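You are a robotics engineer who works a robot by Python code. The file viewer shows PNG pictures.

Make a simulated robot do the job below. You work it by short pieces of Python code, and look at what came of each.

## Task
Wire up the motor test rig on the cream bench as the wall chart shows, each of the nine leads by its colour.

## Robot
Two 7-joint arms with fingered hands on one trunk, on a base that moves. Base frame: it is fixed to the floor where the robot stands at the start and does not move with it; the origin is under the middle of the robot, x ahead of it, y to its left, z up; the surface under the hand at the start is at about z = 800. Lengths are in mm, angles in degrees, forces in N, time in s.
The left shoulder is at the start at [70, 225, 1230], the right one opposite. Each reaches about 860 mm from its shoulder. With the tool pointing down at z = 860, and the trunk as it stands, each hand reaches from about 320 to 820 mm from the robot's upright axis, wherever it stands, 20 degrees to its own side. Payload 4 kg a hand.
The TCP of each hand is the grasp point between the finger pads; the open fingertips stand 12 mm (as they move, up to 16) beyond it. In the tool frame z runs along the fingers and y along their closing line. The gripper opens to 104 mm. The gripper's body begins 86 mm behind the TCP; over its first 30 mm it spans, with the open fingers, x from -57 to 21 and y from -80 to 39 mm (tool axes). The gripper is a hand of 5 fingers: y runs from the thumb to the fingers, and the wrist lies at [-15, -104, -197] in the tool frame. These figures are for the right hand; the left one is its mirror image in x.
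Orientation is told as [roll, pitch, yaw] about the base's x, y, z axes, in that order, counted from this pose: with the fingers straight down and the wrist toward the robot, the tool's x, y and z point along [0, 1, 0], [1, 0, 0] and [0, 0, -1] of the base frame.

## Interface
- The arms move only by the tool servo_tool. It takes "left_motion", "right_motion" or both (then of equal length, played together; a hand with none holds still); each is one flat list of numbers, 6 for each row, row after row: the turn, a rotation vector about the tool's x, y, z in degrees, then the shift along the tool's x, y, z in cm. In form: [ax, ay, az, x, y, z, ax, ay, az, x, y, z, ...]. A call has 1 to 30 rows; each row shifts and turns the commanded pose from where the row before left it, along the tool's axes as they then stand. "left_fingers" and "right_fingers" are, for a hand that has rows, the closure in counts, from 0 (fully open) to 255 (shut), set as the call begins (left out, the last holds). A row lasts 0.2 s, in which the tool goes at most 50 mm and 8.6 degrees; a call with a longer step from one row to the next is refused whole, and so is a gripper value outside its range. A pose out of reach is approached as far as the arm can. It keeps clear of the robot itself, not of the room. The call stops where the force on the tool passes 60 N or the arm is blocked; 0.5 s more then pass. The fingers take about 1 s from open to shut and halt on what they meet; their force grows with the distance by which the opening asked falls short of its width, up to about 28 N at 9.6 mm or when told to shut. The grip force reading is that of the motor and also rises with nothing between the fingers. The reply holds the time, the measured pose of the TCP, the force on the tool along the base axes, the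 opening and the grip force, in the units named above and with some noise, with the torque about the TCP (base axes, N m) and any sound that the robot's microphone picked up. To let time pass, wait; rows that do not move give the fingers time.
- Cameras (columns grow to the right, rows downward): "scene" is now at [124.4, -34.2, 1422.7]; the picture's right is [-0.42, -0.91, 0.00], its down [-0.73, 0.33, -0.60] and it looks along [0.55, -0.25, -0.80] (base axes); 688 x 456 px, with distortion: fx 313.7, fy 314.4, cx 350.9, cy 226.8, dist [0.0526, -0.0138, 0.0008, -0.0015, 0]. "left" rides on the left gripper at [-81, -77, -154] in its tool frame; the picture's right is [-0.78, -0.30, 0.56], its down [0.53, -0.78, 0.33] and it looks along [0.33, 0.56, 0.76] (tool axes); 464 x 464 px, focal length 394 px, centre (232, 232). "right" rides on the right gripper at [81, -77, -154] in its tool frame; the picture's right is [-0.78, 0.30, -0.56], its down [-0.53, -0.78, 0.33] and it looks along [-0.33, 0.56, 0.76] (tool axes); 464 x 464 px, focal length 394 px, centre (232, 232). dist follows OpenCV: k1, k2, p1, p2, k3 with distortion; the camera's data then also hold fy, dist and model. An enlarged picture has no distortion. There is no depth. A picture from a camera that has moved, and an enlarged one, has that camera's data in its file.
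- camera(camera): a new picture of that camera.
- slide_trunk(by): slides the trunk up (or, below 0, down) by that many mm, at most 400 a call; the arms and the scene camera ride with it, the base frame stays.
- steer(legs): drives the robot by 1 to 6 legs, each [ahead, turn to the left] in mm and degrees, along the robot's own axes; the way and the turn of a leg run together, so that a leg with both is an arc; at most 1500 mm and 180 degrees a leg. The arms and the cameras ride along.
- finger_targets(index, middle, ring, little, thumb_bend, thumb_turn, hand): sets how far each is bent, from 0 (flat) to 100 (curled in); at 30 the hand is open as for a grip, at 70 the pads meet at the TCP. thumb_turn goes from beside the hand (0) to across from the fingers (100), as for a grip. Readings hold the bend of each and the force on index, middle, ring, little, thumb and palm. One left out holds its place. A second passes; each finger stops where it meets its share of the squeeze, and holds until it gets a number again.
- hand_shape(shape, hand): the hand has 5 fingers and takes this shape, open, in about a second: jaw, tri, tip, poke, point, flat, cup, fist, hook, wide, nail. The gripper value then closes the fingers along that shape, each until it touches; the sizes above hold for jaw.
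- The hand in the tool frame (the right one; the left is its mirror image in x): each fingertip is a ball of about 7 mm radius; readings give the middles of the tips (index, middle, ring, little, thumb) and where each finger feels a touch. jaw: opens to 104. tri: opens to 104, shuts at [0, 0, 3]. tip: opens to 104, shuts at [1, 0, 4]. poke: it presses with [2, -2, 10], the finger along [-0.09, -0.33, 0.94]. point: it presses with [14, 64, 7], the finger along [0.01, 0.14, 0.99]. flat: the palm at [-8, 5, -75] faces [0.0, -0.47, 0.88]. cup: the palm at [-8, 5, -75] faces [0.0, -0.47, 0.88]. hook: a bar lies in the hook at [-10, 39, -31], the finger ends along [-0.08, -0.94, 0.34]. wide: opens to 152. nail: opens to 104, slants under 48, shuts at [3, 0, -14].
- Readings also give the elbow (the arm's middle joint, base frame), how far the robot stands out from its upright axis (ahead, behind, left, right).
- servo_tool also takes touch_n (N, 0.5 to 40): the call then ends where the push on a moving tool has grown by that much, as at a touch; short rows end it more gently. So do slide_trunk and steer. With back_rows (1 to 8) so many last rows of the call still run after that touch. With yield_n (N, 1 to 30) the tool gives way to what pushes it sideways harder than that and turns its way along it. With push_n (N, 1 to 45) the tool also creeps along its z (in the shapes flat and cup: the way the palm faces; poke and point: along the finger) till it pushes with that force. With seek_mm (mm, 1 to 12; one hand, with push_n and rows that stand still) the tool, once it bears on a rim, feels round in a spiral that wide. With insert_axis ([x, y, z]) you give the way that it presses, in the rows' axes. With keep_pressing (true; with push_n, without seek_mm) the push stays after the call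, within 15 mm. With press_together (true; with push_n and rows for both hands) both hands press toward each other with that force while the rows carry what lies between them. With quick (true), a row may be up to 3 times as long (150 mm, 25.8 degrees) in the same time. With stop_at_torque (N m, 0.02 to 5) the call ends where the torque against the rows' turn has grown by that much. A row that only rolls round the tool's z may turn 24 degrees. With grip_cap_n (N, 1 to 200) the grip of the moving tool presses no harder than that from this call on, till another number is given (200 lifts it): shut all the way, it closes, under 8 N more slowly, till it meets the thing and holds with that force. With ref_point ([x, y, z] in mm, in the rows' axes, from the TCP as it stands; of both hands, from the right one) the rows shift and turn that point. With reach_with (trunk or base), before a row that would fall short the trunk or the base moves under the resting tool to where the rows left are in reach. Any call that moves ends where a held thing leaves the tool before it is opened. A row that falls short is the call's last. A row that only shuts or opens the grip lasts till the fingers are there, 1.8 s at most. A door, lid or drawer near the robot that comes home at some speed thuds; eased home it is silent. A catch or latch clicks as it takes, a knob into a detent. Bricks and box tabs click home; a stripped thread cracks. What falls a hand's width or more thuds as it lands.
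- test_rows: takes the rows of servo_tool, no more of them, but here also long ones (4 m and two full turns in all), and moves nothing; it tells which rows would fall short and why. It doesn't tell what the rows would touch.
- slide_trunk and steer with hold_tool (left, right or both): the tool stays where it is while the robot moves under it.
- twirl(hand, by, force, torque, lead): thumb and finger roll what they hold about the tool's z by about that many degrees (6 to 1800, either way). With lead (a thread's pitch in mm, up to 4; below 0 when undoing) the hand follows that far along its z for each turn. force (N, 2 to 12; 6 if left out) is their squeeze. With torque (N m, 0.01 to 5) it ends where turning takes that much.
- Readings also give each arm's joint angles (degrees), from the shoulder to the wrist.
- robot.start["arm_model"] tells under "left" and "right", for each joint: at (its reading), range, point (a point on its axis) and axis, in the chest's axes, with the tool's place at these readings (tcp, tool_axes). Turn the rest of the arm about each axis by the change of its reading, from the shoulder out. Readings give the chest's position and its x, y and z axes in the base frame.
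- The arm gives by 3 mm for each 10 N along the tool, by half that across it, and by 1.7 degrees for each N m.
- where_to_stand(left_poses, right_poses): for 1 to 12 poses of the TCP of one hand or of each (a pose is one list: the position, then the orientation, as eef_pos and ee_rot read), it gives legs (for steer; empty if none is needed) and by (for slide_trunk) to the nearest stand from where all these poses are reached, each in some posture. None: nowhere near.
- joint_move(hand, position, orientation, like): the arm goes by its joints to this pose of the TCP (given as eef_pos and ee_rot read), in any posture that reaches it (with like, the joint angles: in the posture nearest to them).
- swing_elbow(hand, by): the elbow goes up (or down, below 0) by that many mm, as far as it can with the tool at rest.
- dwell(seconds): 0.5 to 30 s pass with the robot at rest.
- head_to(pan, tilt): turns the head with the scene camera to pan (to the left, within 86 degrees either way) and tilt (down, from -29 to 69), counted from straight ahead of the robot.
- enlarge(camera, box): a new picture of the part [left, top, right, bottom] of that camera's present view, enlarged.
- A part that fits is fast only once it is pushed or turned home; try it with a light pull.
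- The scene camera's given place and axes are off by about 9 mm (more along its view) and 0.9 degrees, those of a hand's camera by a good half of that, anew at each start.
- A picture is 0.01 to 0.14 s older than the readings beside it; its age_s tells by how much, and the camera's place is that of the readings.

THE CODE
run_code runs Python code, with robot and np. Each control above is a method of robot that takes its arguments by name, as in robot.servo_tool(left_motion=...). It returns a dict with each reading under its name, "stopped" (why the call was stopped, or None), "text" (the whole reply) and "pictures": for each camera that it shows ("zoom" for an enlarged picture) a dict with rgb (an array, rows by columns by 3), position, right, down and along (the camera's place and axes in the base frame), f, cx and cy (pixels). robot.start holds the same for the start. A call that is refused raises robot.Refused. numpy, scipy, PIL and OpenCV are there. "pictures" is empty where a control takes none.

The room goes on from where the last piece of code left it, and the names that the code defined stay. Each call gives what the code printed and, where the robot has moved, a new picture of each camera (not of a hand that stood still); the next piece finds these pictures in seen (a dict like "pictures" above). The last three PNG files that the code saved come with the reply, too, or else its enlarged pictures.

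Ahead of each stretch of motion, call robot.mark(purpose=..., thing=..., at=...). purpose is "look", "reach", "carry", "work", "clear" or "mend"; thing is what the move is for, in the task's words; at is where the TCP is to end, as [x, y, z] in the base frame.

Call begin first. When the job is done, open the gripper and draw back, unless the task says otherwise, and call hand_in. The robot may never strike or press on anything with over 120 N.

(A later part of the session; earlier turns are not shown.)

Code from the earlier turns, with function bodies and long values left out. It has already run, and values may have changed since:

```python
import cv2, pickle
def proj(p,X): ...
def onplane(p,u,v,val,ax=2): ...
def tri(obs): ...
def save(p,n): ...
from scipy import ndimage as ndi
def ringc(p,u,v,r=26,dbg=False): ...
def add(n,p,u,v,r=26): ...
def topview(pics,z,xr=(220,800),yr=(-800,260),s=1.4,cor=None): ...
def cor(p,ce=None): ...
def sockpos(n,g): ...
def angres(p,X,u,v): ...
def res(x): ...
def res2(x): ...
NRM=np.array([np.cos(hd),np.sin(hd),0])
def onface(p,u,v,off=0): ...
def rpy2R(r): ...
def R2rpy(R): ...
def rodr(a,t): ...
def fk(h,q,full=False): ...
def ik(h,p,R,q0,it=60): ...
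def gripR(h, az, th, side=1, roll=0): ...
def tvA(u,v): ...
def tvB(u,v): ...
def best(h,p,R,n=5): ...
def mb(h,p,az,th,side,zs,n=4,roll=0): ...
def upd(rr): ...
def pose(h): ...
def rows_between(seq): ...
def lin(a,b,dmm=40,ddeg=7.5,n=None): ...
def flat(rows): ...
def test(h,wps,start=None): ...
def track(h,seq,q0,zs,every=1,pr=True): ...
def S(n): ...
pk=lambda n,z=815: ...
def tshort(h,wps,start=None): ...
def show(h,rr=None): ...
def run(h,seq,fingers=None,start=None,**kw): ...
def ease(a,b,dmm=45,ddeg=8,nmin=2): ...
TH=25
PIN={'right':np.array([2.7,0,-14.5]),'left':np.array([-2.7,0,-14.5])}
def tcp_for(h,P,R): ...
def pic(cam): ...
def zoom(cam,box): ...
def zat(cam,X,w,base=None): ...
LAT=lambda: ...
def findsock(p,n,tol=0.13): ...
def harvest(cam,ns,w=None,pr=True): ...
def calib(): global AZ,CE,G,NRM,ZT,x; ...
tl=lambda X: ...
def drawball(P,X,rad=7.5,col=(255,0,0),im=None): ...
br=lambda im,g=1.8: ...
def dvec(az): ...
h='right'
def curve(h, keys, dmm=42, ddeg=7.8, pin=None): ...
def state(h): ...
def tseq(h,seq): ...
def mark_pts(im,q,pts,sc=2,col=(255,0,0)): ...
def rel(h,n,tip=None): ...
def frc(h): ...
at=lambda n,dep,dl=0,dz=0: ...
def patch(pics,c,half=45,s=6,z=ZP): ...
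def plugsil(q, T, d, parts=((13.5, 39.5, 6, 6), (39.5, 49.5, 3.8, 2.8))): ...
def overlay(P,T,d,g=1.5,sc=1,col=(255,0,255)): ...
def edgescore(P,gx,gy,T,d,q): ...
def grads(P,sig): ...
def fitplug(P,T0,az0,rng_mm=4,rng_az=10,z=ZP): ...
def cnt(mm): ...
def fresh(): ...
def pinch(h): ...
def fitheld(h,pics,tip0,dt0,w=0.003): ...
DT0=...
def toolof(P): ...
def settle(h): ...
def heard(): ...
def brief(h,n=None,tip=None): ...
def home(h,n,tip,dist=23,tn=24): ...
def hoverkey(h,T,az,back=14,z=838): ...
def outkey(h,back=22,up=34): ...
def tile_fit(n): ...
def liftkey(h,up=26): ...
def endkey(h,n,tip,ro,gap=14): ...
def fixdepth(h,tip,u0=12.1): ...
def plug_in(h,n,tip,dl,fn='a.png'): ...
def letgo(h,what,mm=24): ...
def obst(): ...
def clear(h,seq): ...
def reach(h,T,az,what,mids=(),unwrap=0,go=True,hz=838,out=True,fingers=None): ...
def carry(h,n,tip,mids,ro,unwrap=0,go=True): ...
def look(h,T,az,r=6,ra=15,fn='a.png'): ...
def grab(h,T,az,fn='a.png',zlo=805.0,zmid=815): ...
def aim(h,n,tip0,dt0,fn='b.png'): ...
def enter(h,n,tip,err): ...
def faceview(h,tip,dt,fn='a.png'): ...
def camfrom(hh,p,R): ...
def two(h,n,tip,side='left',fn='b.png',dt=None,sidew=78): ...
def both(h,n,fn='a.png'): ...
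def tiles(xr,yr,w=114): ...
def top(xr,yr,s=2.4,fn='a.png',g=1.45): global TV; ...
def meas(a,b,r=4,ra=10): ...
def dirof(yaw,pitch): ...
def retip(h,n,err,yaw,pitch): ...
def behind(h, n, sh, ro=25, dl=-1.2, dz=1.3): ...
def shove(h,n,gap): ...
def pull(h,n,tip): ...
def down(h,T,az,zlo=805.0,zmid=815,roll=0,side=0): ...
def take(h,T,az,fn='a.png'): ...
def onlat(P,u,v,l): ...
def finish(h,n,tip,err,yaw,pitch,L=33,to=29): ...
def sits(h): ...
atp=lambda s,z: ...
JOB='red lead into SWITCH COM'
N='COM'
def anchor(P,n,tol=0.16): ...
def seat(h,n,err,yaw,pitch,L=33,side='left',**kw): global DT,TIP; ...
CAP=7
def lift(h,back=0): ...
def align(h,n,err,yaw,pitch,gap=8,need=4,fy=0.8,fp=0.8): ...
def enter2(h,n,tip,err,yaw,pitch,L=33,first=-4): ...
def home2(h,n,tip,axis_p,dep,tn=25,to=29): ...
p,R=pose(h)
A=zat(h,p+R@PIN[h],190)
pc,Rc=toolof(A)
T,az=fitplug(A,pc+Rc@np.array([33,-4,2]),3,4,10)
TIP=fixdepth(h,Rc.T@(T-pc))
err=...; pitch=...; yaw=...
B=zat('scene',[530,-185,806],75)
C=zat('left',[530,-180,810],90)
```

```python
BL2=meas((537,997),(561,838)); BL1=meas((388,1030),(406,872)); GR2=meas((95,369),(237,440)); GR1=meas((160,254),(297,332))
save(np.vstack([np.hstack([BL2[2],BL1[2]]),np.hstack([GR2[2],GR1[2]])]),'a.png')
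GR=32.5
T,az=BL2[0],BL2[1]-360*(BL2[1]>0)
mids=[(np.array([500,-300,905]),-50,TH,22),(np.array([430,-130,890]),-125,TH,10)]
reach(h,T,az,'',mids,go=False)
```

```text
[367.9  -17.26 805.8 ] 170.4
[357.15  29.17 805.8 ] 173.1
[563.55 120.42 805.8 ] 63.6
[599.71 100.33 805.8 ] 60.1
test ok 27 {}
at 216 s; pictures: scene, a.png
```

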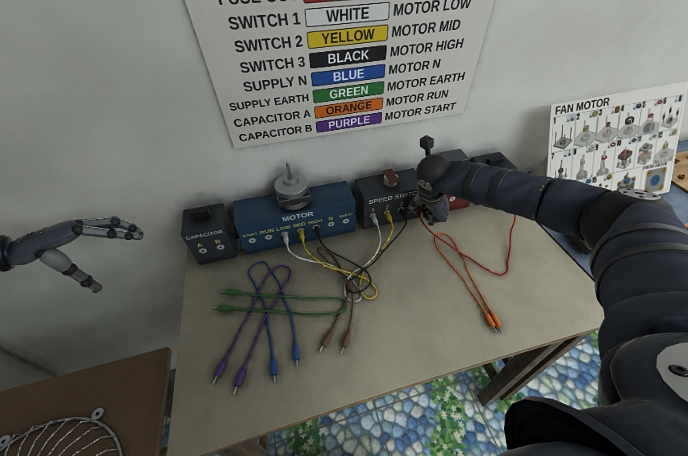

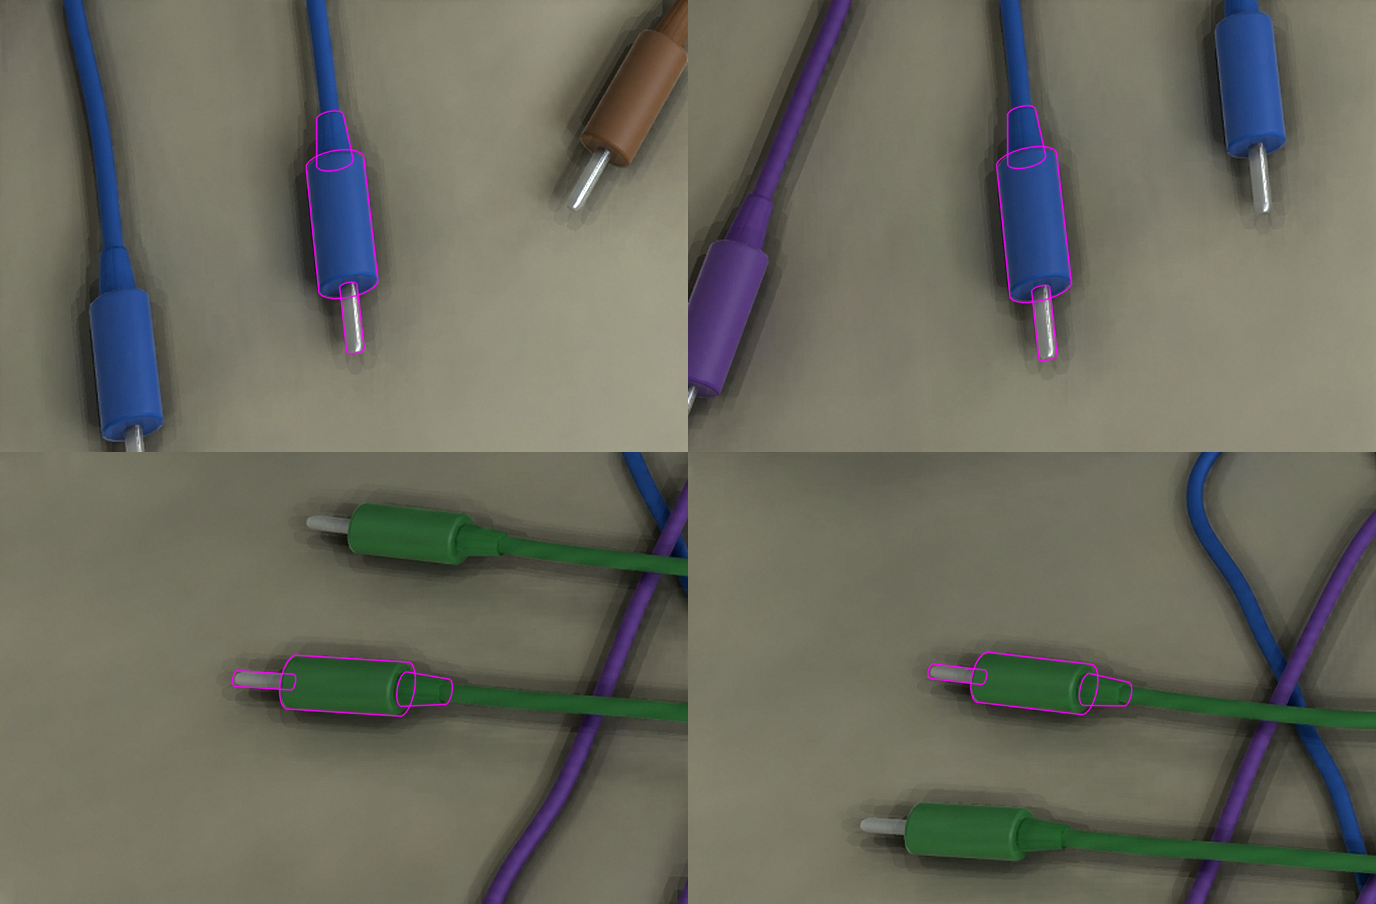

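```python
def pick(h,T,az,r=4,ra=10,**kw):
    T2,az2=look(h,T,az,r,ra,'c.png')
    if np.linalg.norm(T2[:2]-T[:2])>5 or abs(az2-az)>7: print('CHECK LOOK'); return None
    z=down(h,T2,az2,**kw)
    if z>810.3: print('CHECK HEIGHT'); p,R=pose(h); save(br(zat(h,p+R@PIN[h],190)['rgb'],1.5),'a.png'); return None
    tip,dt=take(h,T2,az2)
    if not sits(h): print('CHECK GRIP'); return None
    robot.mark(purpose='carry',thing=JOB,at=(S(N)-NRM*10-[0,0,12]).round(1).tolist()); lift(h)
    if not sits(h): print('CHECK GRIP'); return None
    return tip
def unw(h,near): a=state(h)[1]; return 360*round((near-a)/360)
JOB='blue lead into MOTOR N'; N='mN'
letgo(h,'red lead in SWITCH COM')
if reach(h,T,az,'blue lead, first plug',mids):
    TIP=pick(h,T,az)
    if TIP is not None and carry(h,N,TIP,[(np.array([440,-85,868]),-120,TH,10),(np.array([535,-170,878]),-45,TH,24)],25,unw(h,-190)):
        sits(h); err,yaw,pitch=two(h,N,TIP)
```

```text
test ok 27 {}
t 224.9 stop  F [ 0.11 -0.09  0.1 ] grip 0.0 gap 25.1 ff [0.0, 0.0, 0.0, 0.0, 0.0, 0.1] [] rel 
plug [368.28 -19.15 805.8 ] -189.2 moved [ 0.38 -1.88] 0.3
t 227.3 stop stopped in row 4 (right hand): the force on the tool changed F [0.19 0.12 0.2 ] grip 0.1 gap 25.1 ff [0.0, 0.0, 0.0, 0.0, 0.1, 0.0] [] rel 
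pinch at [401.07 -23.89 807.53] want [400.36 -24.34 805.8 ] tips z [807.4 807.7]
t 229.3 stop  F [-0.57 -0.27  3.  ] grip 5.1 gap 7.2 ff [6.1, 0.0, 0.1, 0.0, 6.4, 0.0] [] rel 
tip in hand [33.39 -3.    2.22] [ 0.91 -0.01  0.42]
tips [  4.3   9.5 -14.1] [  2.8 -13.2 -15.8] touch [[2.5, 5.8, -11.9], None, None, None, [2.0, -9.1, -12.8]]
t 230.3 stop  F [-0.05 -0.41  0.2 ] grip 7.3 gap 6.0 ff [6.0, 0.0, 0.0, 0.1, 6.2, 0.0] [] rel 
tips [  4.3   9.5 -14.1] [  1.9 -12.5 -15.9] touch [[2.5, 3.9, -12.8], None, None, None, [1.8, -7.1, -13.8]]
test ok 26 {} home {'camera': 20, 'knuckle': 15, 'thumb': 16}
t 236.0 stop  F [-0.46 -0.36 -0.2 ] grip 7.2 gap 5.7 ff [5.7, 0.0, 0.0, 0.0, 5.4, 0.0] [] rel [-15.59  -1.65   1.21]
tips [  4.1   8.4 -13.7] [  3.6 -12.2 -14.6] touch [[3.7, 3.7, -11.7], None, None, None, [2.7, -8.1, -12.7]]
tip err [-16.46  -3.23   0.78] yaw -1.2 pitch 5.1 shift [-0.74 -1.01 -3.05]
at 236 s; pictures: scene, right, c.png, a.png, b.png
```

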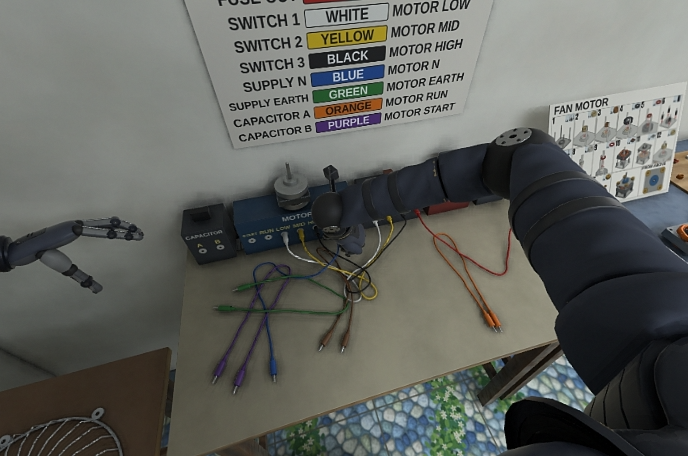

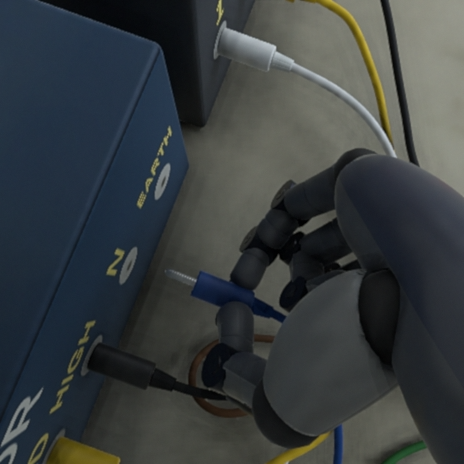

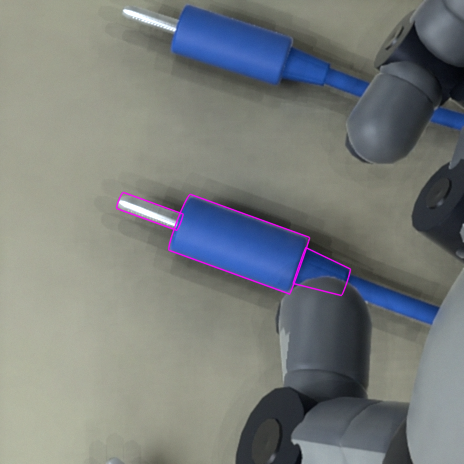

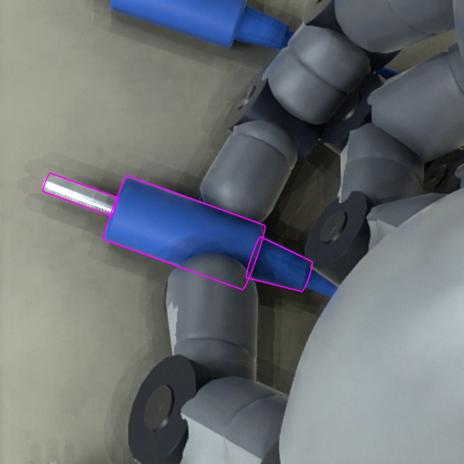

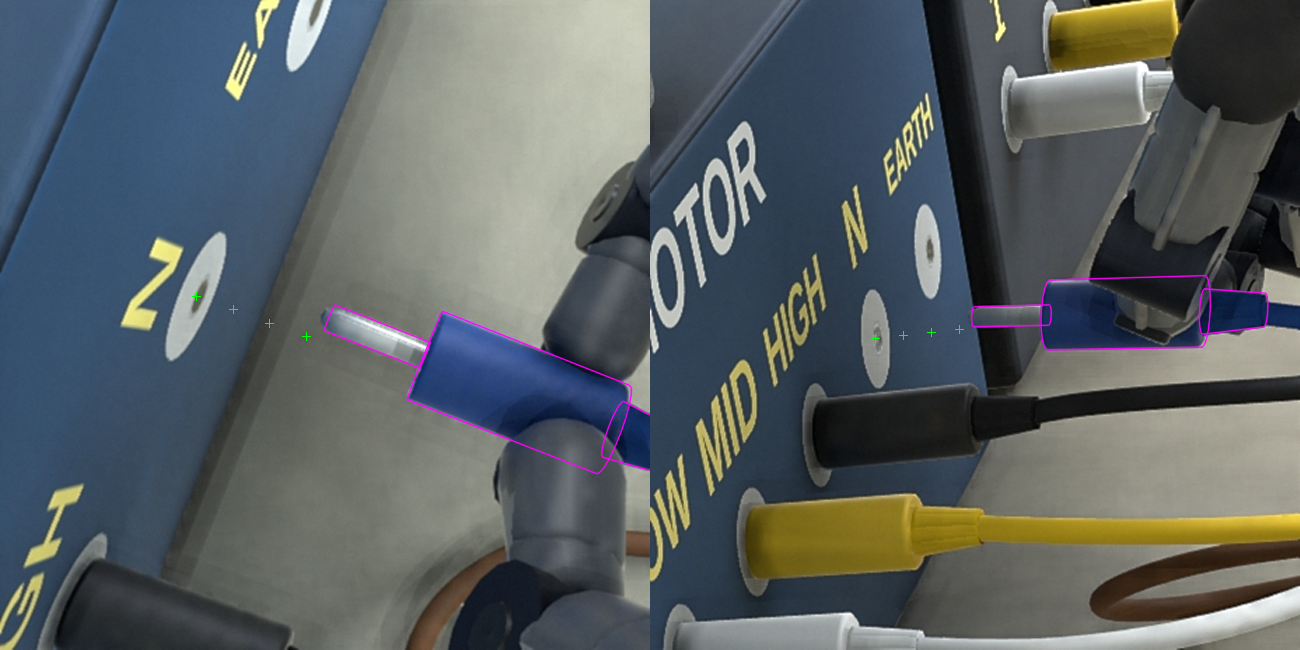

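```python
ok=seat(h,N,err,yaw,pitch,L=34,fp=0.5)
tl_=top((330,680),(-280,150),3.0,'c.png',1.6)
```

```text
k 1 left [-1.2   2.55] {'camera': 19, 'knuckle': 16, 'thumb': 14} ok
t 237.0 stop  F [-0.62  1.04 -0.7 ] grip 7.3 gap 5.7 ff [5.7, 0.0, 0.0, 0.1, 5.5, 0.0] [] rel [-8.48  1.12 -0.48]
tip err [-7.97  0.57  0.49] yaw -1.3 pitch 2.8 shift [ 0.51 -0.6   0.95]
t 239.4 stop stopped in row 8 (right hand): the force on the tool changed F [-1.64 -0.59 -2.  ] grip 6.8 gap 5.7 ff [6.1, 0.1, 0.0, 0.0, 5.6, 0.0] [] rel [ 4.14 -0.12  0.16]
  depth 4.7
tips [  4.1   8.4 -13.7] [  3.6 -12.2 -14.6] touch [[3.8, 4.1, -11.9], None, None, None, [2.7, -8.0, -13.7]]
t 241.9 stop  F [-20.53  -0.95   3.1 ] grip 28.6 gap 4.5 ff [28.3, 0.0, 0.0, 0.0, 27.9, 0.0] ['heard: snap'] rel [18.   -0.3   0.27]
t 243.4 stop  F [ 4.63 -0.88 -0.5 ] grip 28.2 gap 3.1 ff [25.4, 0.0, 0.0, 0.1, 24.9, 0.1] [] rel [15.56  1.14  1.56]
SNAPPED
at 243 s; pictures: scene, right, b.png, a.png, c.png
```

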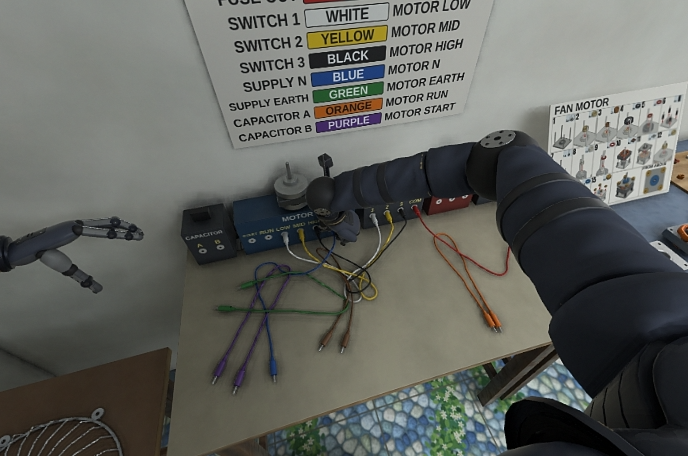

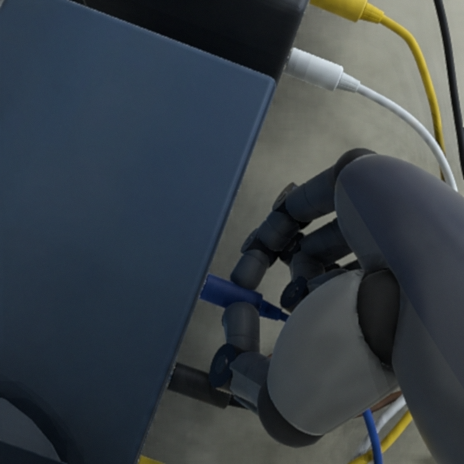

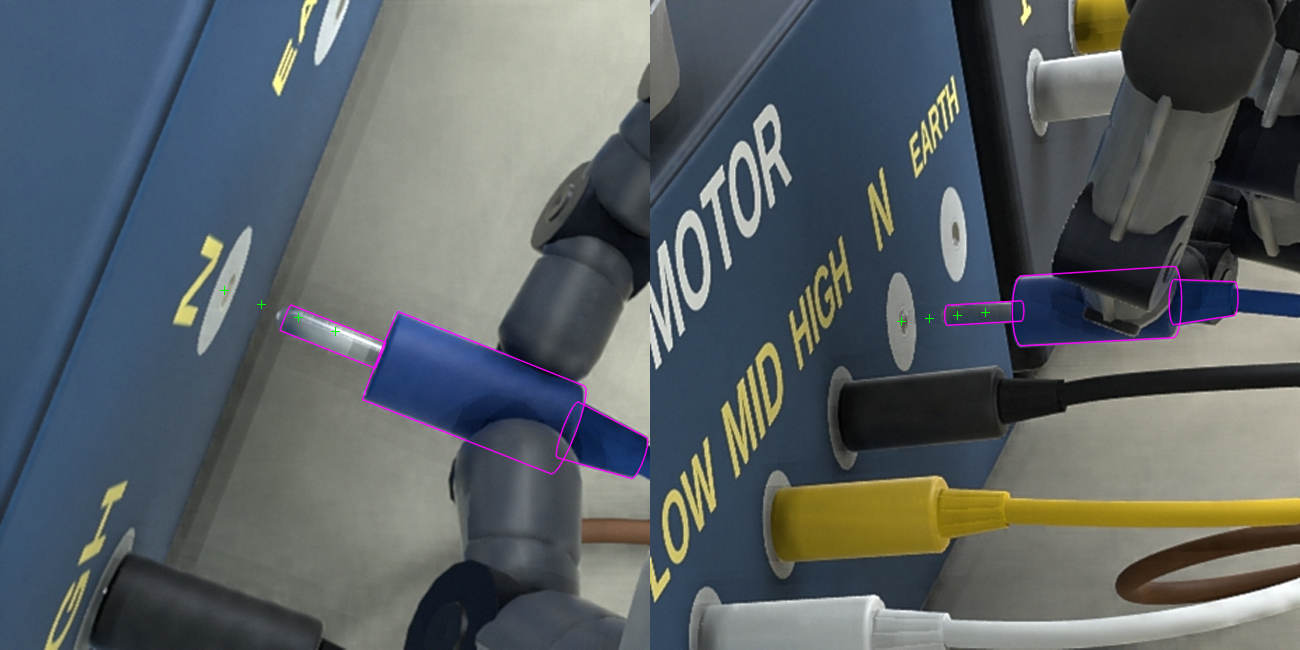

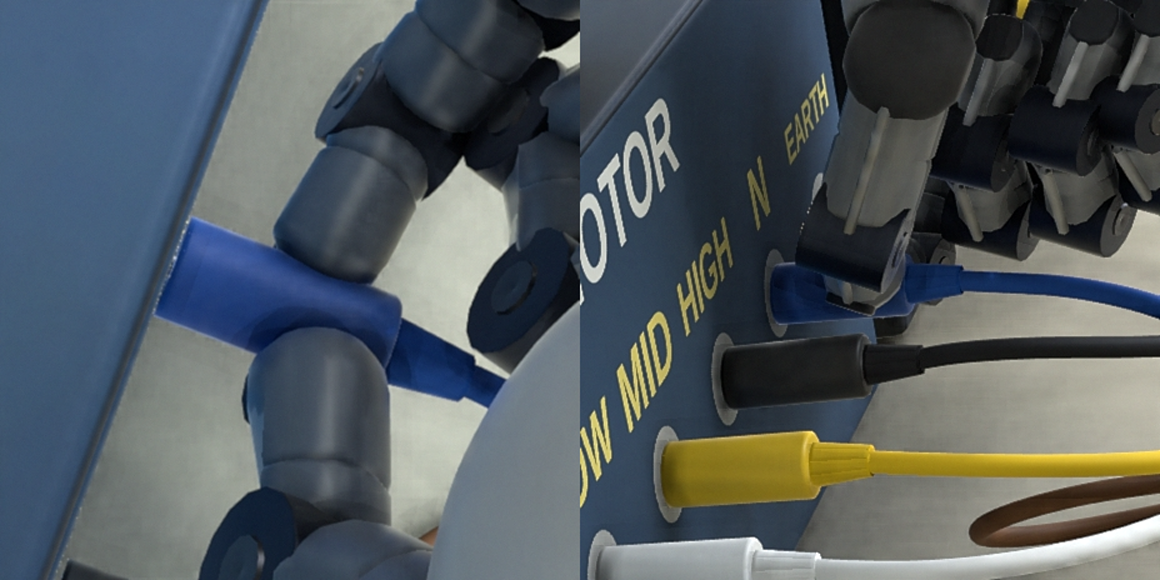

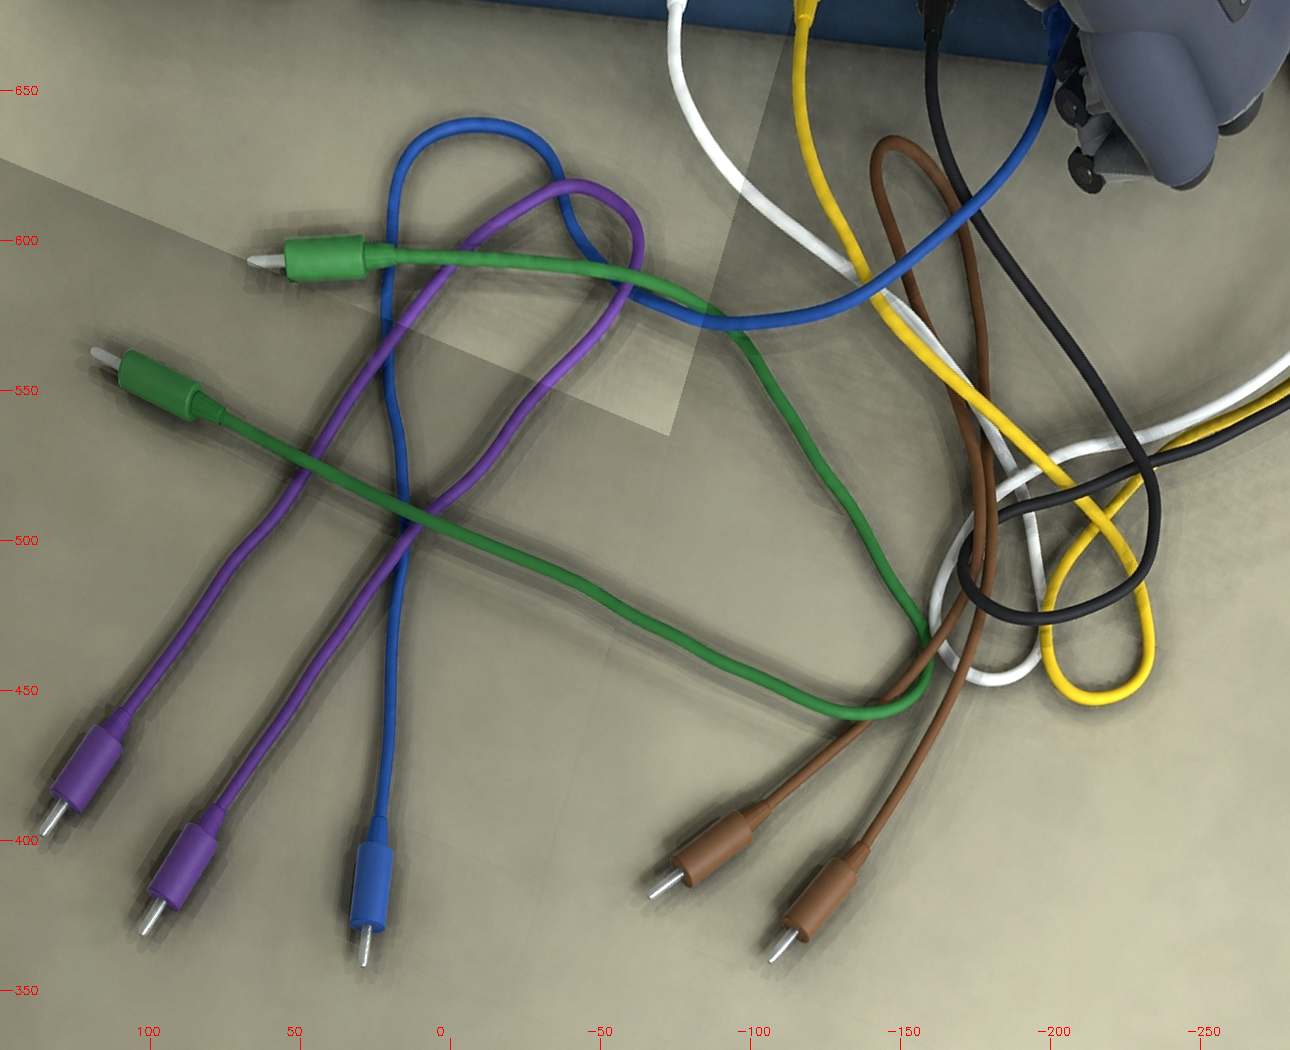

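```python
GR2=meas((91,352),(226,417)); T,az=GR2[0],GR2[1]
JOB='green lead into MOTOR EARTH'; N='mE'
mids=[(np.array([560,-60,895]),30,TH,12)]
if reach(h,T,az,'',mids,go=False) is False: pass
s0=state(h); seq=curve(h,[s0,outkey(h)]+mids+[hoverkey(h,T,az)]); t=tseq(h,seq+[tcp_for(h,T-GR*dvec(az),gripR(h,az,TH))])
if t=='ok':
  letgo(h,'blue lead in MOTOR N')
  if reach(h,T,az,'green lead, first plug',mids):
    TIP=pick(h,T,az)
    if TIP is not None and carry(h,N,TIP,[(np.array([530,0,875]),45,TH,8),(np.array([545,-170,888]),8,TH,22)],25):
        sits(h); err,yaw,pitch=two(h,N,TIP)
```

```text
[561.84 119.27 805.8 ] 63.3
test ok 13 {}
test ok 13 {}
t 249.0 stop  F [ 0.37 -0.56 -0.1 ] grip 0.0 gap 23.5 ff [0.0, 0.0, 0.0, 0.1, 0.0, 0.0] [] rel 
plug [562.41 121.11 805.8 ] 62.8 moved [0.57 1.84] -0.5
t 251.6 stop stopped in row 4 (right hand): the force on the tool changed F [ 1.15 -0.37  0.5 ] grip 0.0 gap 25.0 ff [0.0, 0.0, 0.0, 0.1, 0.5, 0.1] [] rel 
pinch at [547.29  89.87 808.45] want [547.57  92.2  805.8 ] tips z [807.3 808.3]
t 253.9 stop  F [-0.46 -0.36  3.9 ] grip 4.9 gap 6.9 ff [7.1, 0.1, 0.0, 0.0, 5.9, 0.0] [] rel 
tip in hand [32.8  -2.81  1.94] [ 0.91 -0.02  0.42]
tips [  4.1   8.6 -13.9] [  3.4 -12.9 -14.9] touch [[2.8, 7.2, -12.4], None, None, None, [1.8, -7.9, -12.9]]
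t 255.0 stop  F [ 0.63 -0.23 -0.1 ] grip 2.9 gap 6.7 ff [3.5, 0.0, 0.0, 0.1, 3.4, 0.1] [] rel 
tips [  2.6  10.2 -13.1] [  3.4 -12.9 -14.9] touch [[3.1, 5.4, -12.7], None, None, None, [1.9, -6.7, -13.7]]
test ok 13 {} home {'knuckle': 14, 'thumb': 18}
t 258.1 stop  F [ 0.47 -0.55  0.3 ] grip 2.9 gap 6.6 ff [3.0, 0.0, 0.1, 0.0, 3.0, 0.0] [] rel [-13.01  -0.24   2.73]
tips [  4.    9.1 -12.6] [  3.  -14.4 -16. ] touch [[3.5, 4.3, -13.1], None, None, None, [2.1, -8.6, -13.1]]
  no ring in left
tip err [-13.71  -1.47   1.4 ] yaw 1.2 pitch 0.7 shift [-0.69 -1.73 -1.67]
at 258 s; pictures: scene, right, c.png, a.png, b.png
```

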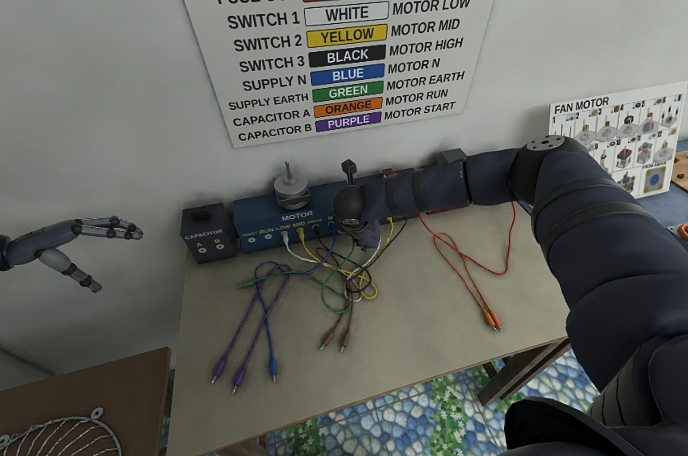

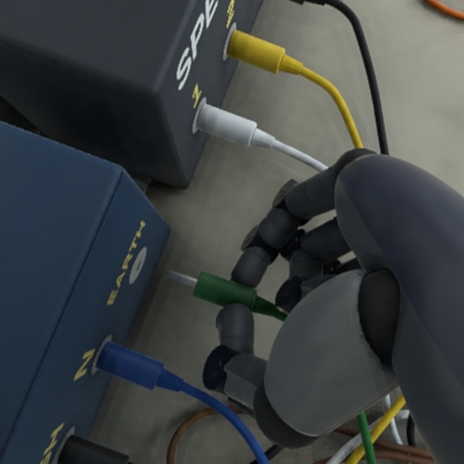

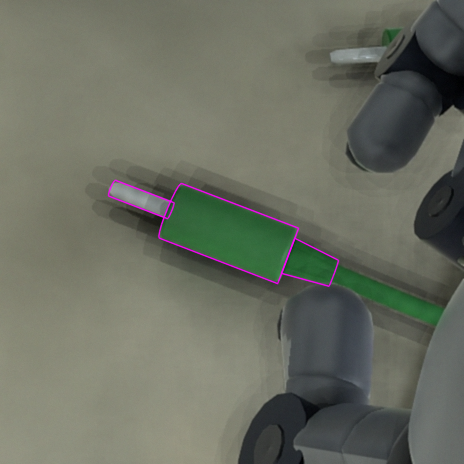

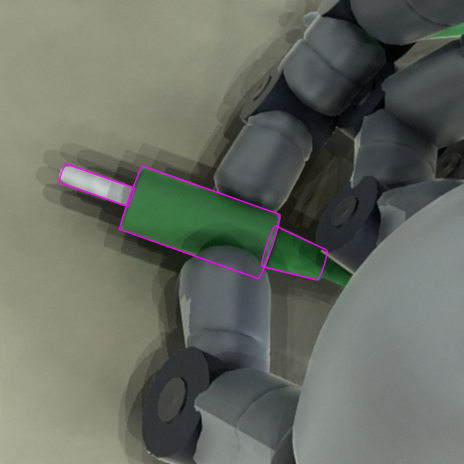

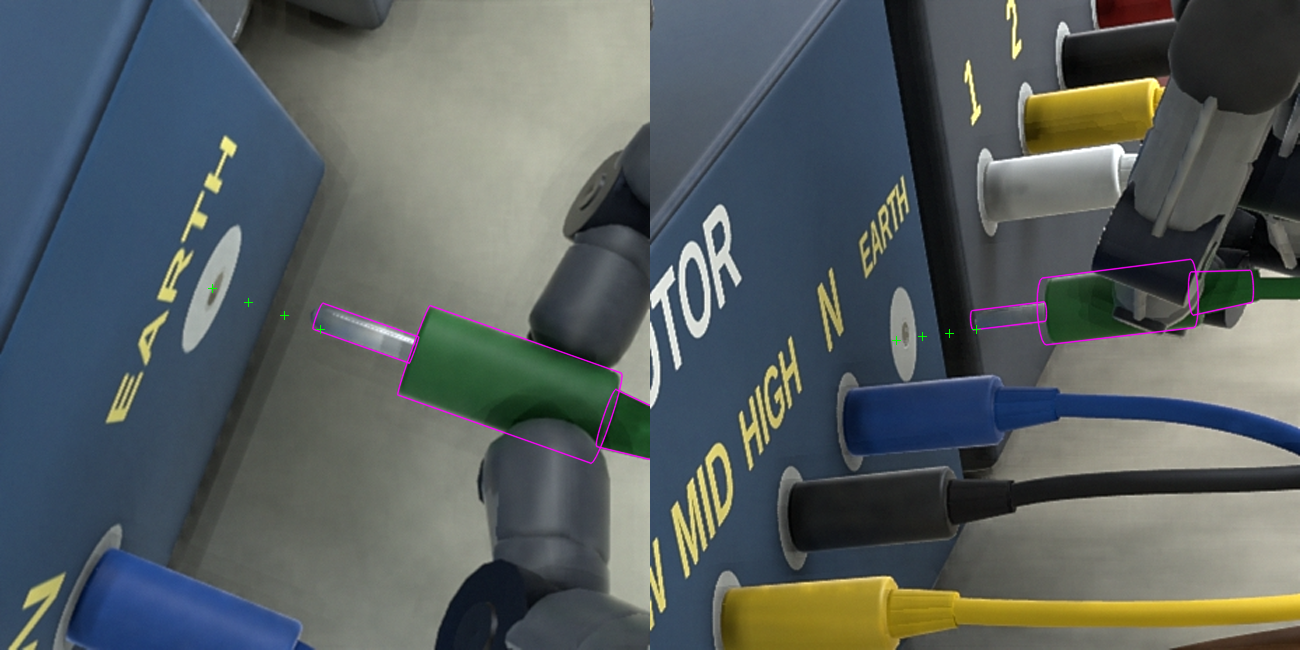

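```python
def findsock(p,n,tol=0.13):
    q=cor(p); c=S(n); t=np.linspace(0,2*np.pi,40,endpoint=False)
    if (c-q['position'])@q['along']<30: return None
    ring=proj(q,c+8.5*(np.outer(np.cos(t),LAT())+np.outer(np.sin(t),[0,0,1]))); u,v=proj(q,c)[0]
    area=cv2.contourArea(ring.astype(np.float32)); rad=np.linalg.norm(ring-[u,v],axis=1).max(); H,W=p['rgb'].shape[:2]
    if not(rad*1.3<u<W-rad*1.3 and rad*1.3<v<H-rad*1.3-3): return None
    g=p['rgb'].astype(float).min(2); r=int(rad*1.7); x0,x1,y0,y1=max(0,int(u-r)),min(W,int(u+r)),max(0,int(v-r)),min(H,int(v+r)); s=g[y0:y1,x0:x1]
    tm=np.zeros(s.shape,np.uint8); cv2.fillPoly(tm,[np.round(ring-[x0,y0]).astype(np.int32)],1); bo=cv2.dilate(tm,np.ones((7,7),np.uint8))-tm
    ys,xs=np.nonzero(tm); yb,xb=np.nonzero(bo); m=int(rad*0.5); bestv=None
    for dy in range(-m,m+1,2):
        for dx in range(-m,m+1,2):
            a=s[np.clip(ys[::3]+dy,0,s.shape[0]-1),np.clip(xs[::3]+dx,0,s.shape[1]-1)]; b=s[np.clip(yb[::3]+dy,0,s.shape[0]-1),np.clip(xb[::3]+dx,0,s.shape[1]-1)]
            sc=a.mean()-b.mean()
            if bestv is None or sc>bestv[0]: bestv=(sc,dx,dy,np.median(a),np.percentile(b,35))
    _,dx,dy,hi,lo=bestv
    if hi-lo<12: return None
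    mk=ndi.binary_fill_holes(s>(hi+lo)/2); lab,k=ndi.label(mk); cnts=np.bincount(lab[np.clip(ys+dy,0,s.shape[0]-1),np.clip(xs+dx,0,s.shape[1]-1)],minlength=k+1); cnts[0]=0
    yy,xx=np.nonzero(lab==cnts.argmax())
    if len(xx)==0 or abs(len(xx)/area-1.04)>tol: return None
    o=np.array([xx.mean()+x0,yy.mean()+y0])-(ring.mean(0)-[u,v])
    return o,len(xx)/area,np.linalg.norm(o-[u,v])/rad*8.5
err,yaw,pitch=two(h,N,TIP)
```

```text
tip err [-13.71  -1.43   0.47] yaw 1.2 pitch 0.6 shift [-0.69 -1.74 -2.51]
at 258 s; pictures: b.png
```

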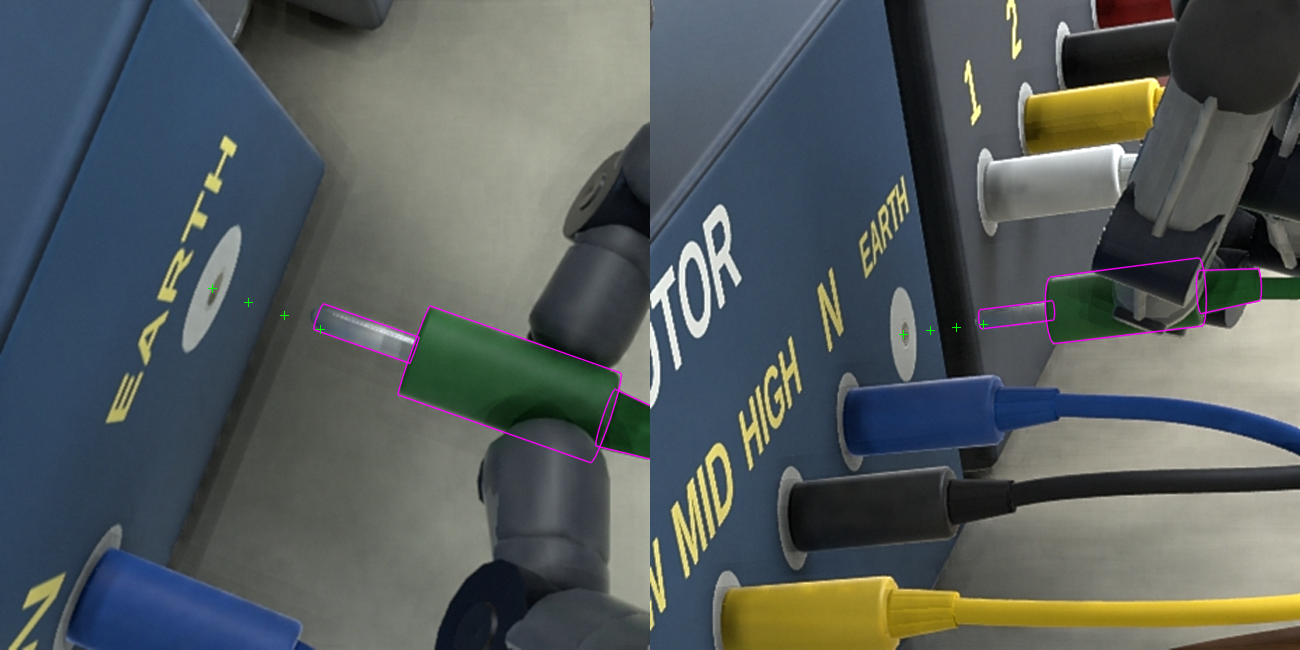

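```python
TIP,DT=retip(h,N,err,yaw,pitch)
ok=finish(h,N,TIP,err,yaw,pitch,L=33)
tl_=top((330,680),(-280,150),3.0,'c.png',1.6)
```

```text
t 260.6 stop  F [-1.99 -0.23  0.  ] grip 6.5 gap 6.7 ff [4.1, 0.0, 0.0, 0.1, 3.9, 0.0] [] rel [ 5.12  1.13 -0.23]
  depth 5.1
tips [  2.9   9.7 -14. ] [  2.5 -12.2 -14.8] touch [[3.3, 4.4, -12.8], None, None, None, [1.3, -6.9, -14.0]]
t 262.7 stop  F [-21.93  -0.1   -0.4 ] grip 27.5 gap 5.1 ff [28.2, 0.0, 0.1, 0.0, 28.1, 0.0] ['heard: snap'] rel [18.88  0.65 -0.48]
t 263.9 stop  F [ 2.76 -0.39 -0.8 ] grip 28.1 gap 4.3 ff [25.3, 0.0, 0.0, 0.1, 24.1, 0.1] [] rel [16.62  0.61 -0.11]
SNAPPED
at 264 s; pictures: scene, right, a.png, c.png
```

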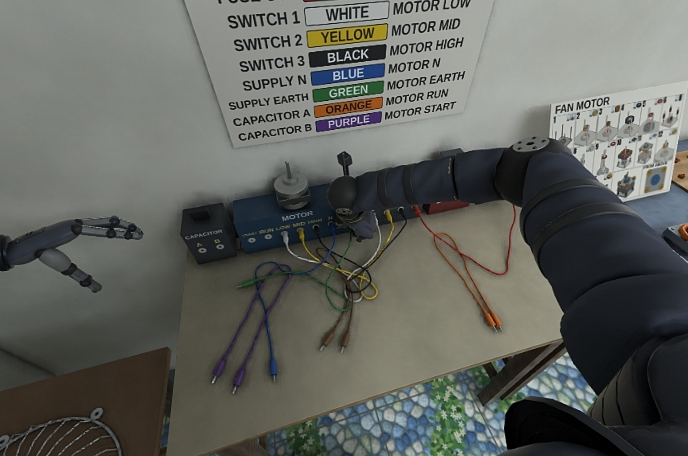

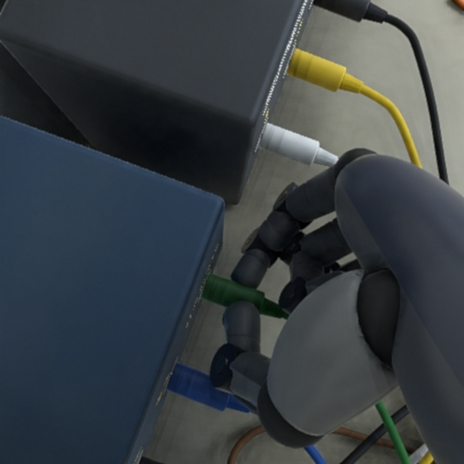

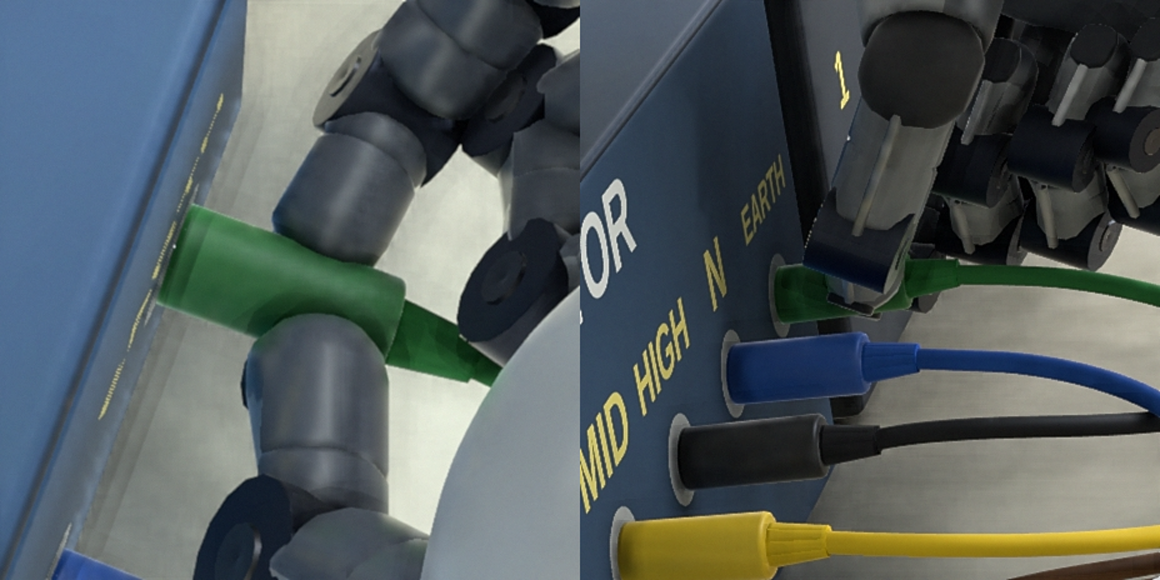

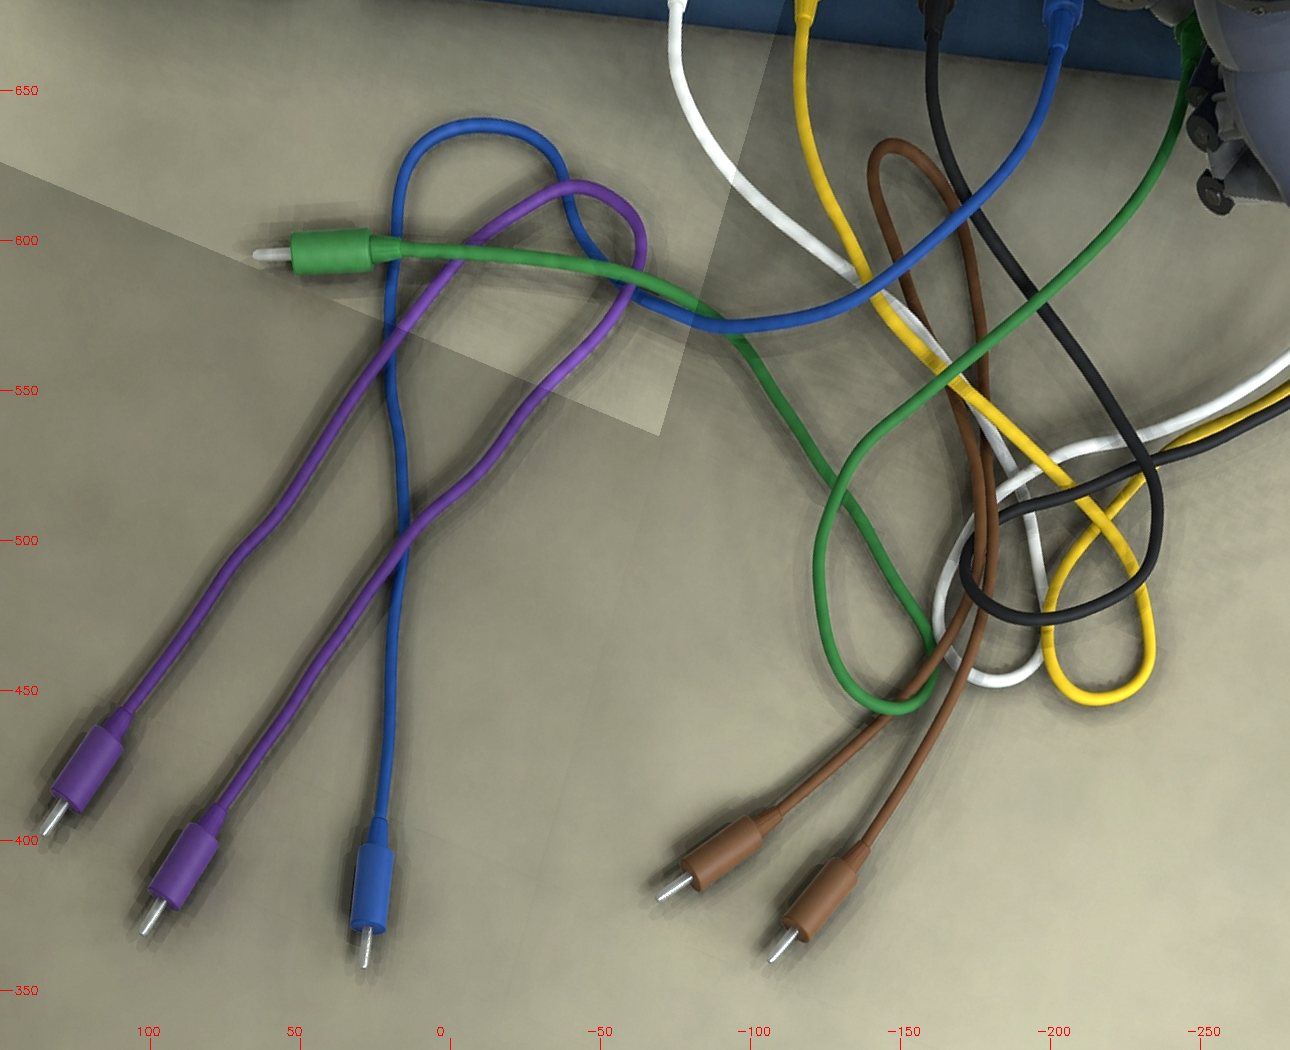

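```python
BL1=meas((364,967),(381,818)); T,az=BL1[0],BL1[1]-360*(BL1[1]>0)
JOB='blue lead into SUPPLY N'; N='sN'
mids=[(np.array([510,-160,905]),-60,TH,20),(np.array([430,-50,885]),-130,TH,8)]
s0=state(h); seq=curve(h,[s0,outkey(h)]+mids+[hoverkey(h,T,az)]); t=tseq(h,seq+[tcp_for(h,T-GR*dvec(az),gripR(h,az,TH))]); print(t)
if t=='ok':
  letgo(h,'green lead in MOTOR EARTH',22)
  if reach(h,T,az,'blue lead, second plug',mids,fingers=cnt(24)):
    TIP=pick(h,T,az)
    if TIP is not None and carry(h,N,TIP,[(np.array([385,-60,865]),-145,TH,5),(np.array([410,-230,880]),-100,TH,12),(np.array([500,-420,875]),-50,TH,20)],22,unw(h,-190)):
        sits(h); err,yaw,pitch=two(h,N,TIP)
```

```text
[356.48  28.8  805.8 ] 173.7
ok
test ok 27 {}
t 271.5 stop  F [-0.25 -0.43 -0.1 ] grip 0.1 gap 22.9 ff [0.0, 0.1, 0.1, 0.0, 0.0, 0.0] [] rel 
plug [357.66  28.08 805.8 ] -186.5 moved [ 1.18 -0.72] -0.2
t 273.9 stop stopped in row 4 (right hand): the force on the tool changed F [-1.06  0.48  0.2 ] grip 0.0 gap 24.1 ff [0.0, 0.1, 0.0, 0.0, 0.9, 0.0] [] rel 
pinch at [391.58  22.09 808.36] want [389.95  24.41 805.8 ] tips z [807.4 808.7]
t 275.6 stop  F [ 0.03 -0.3   2.6 ] grip 3.9 gap 6.7 ff [4.2, 0.1, 0.1, 0.1, 4.8, 0.0] [] rel 
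tip in hand [32.6  -4.46  1.85] [ 0.91 -0.05  0.42]
tips [  3.6   8.9 -13.2] [  3.3 -13.  -14.7] touch [[2.4, 5.2, -11.8], None, None, None, [1.6, -8.2, -11.8]]
t 276.7 stop  F [-1.31  0.86  0.9 ] grip 2.8 gap 5.7 ff [3.7, 0.0, 0.0, 0.0, 3.8, 0.0] [] rel 
tips [  3.3   8.7 -13.5] [  3.3 -13.  -14.7] touch [[2.8, 4.0, -12.7], None, None, None, [2.4, -7.4, -13.6]]
test ok 26 {} home {'knuckle': 14, 'thumb': 18}
t 282.3 stop  F [ 0.05 -0.4  -1.1 ] grip 2.7 gap 4.9 ff [3.6, 0.0, 0.0, 0.0, 3.7, 0.0] [] rel [-12.55  -0.91  -3.  ]
tips [  4.1   8.  -12.6] [  3.3 -13.  -14.7] touch [[2.7, 3.7, -12.0], None, None, None, [2.3, -8.3, -12.8]]
tip err [-12.59  -2.63  -4.57] yaw -1.0 pitch 4.1 shift [ 0.03 -1.13 -3.72]
at 282 s; pictures: scene, right, c.png, a.png, b.png
```

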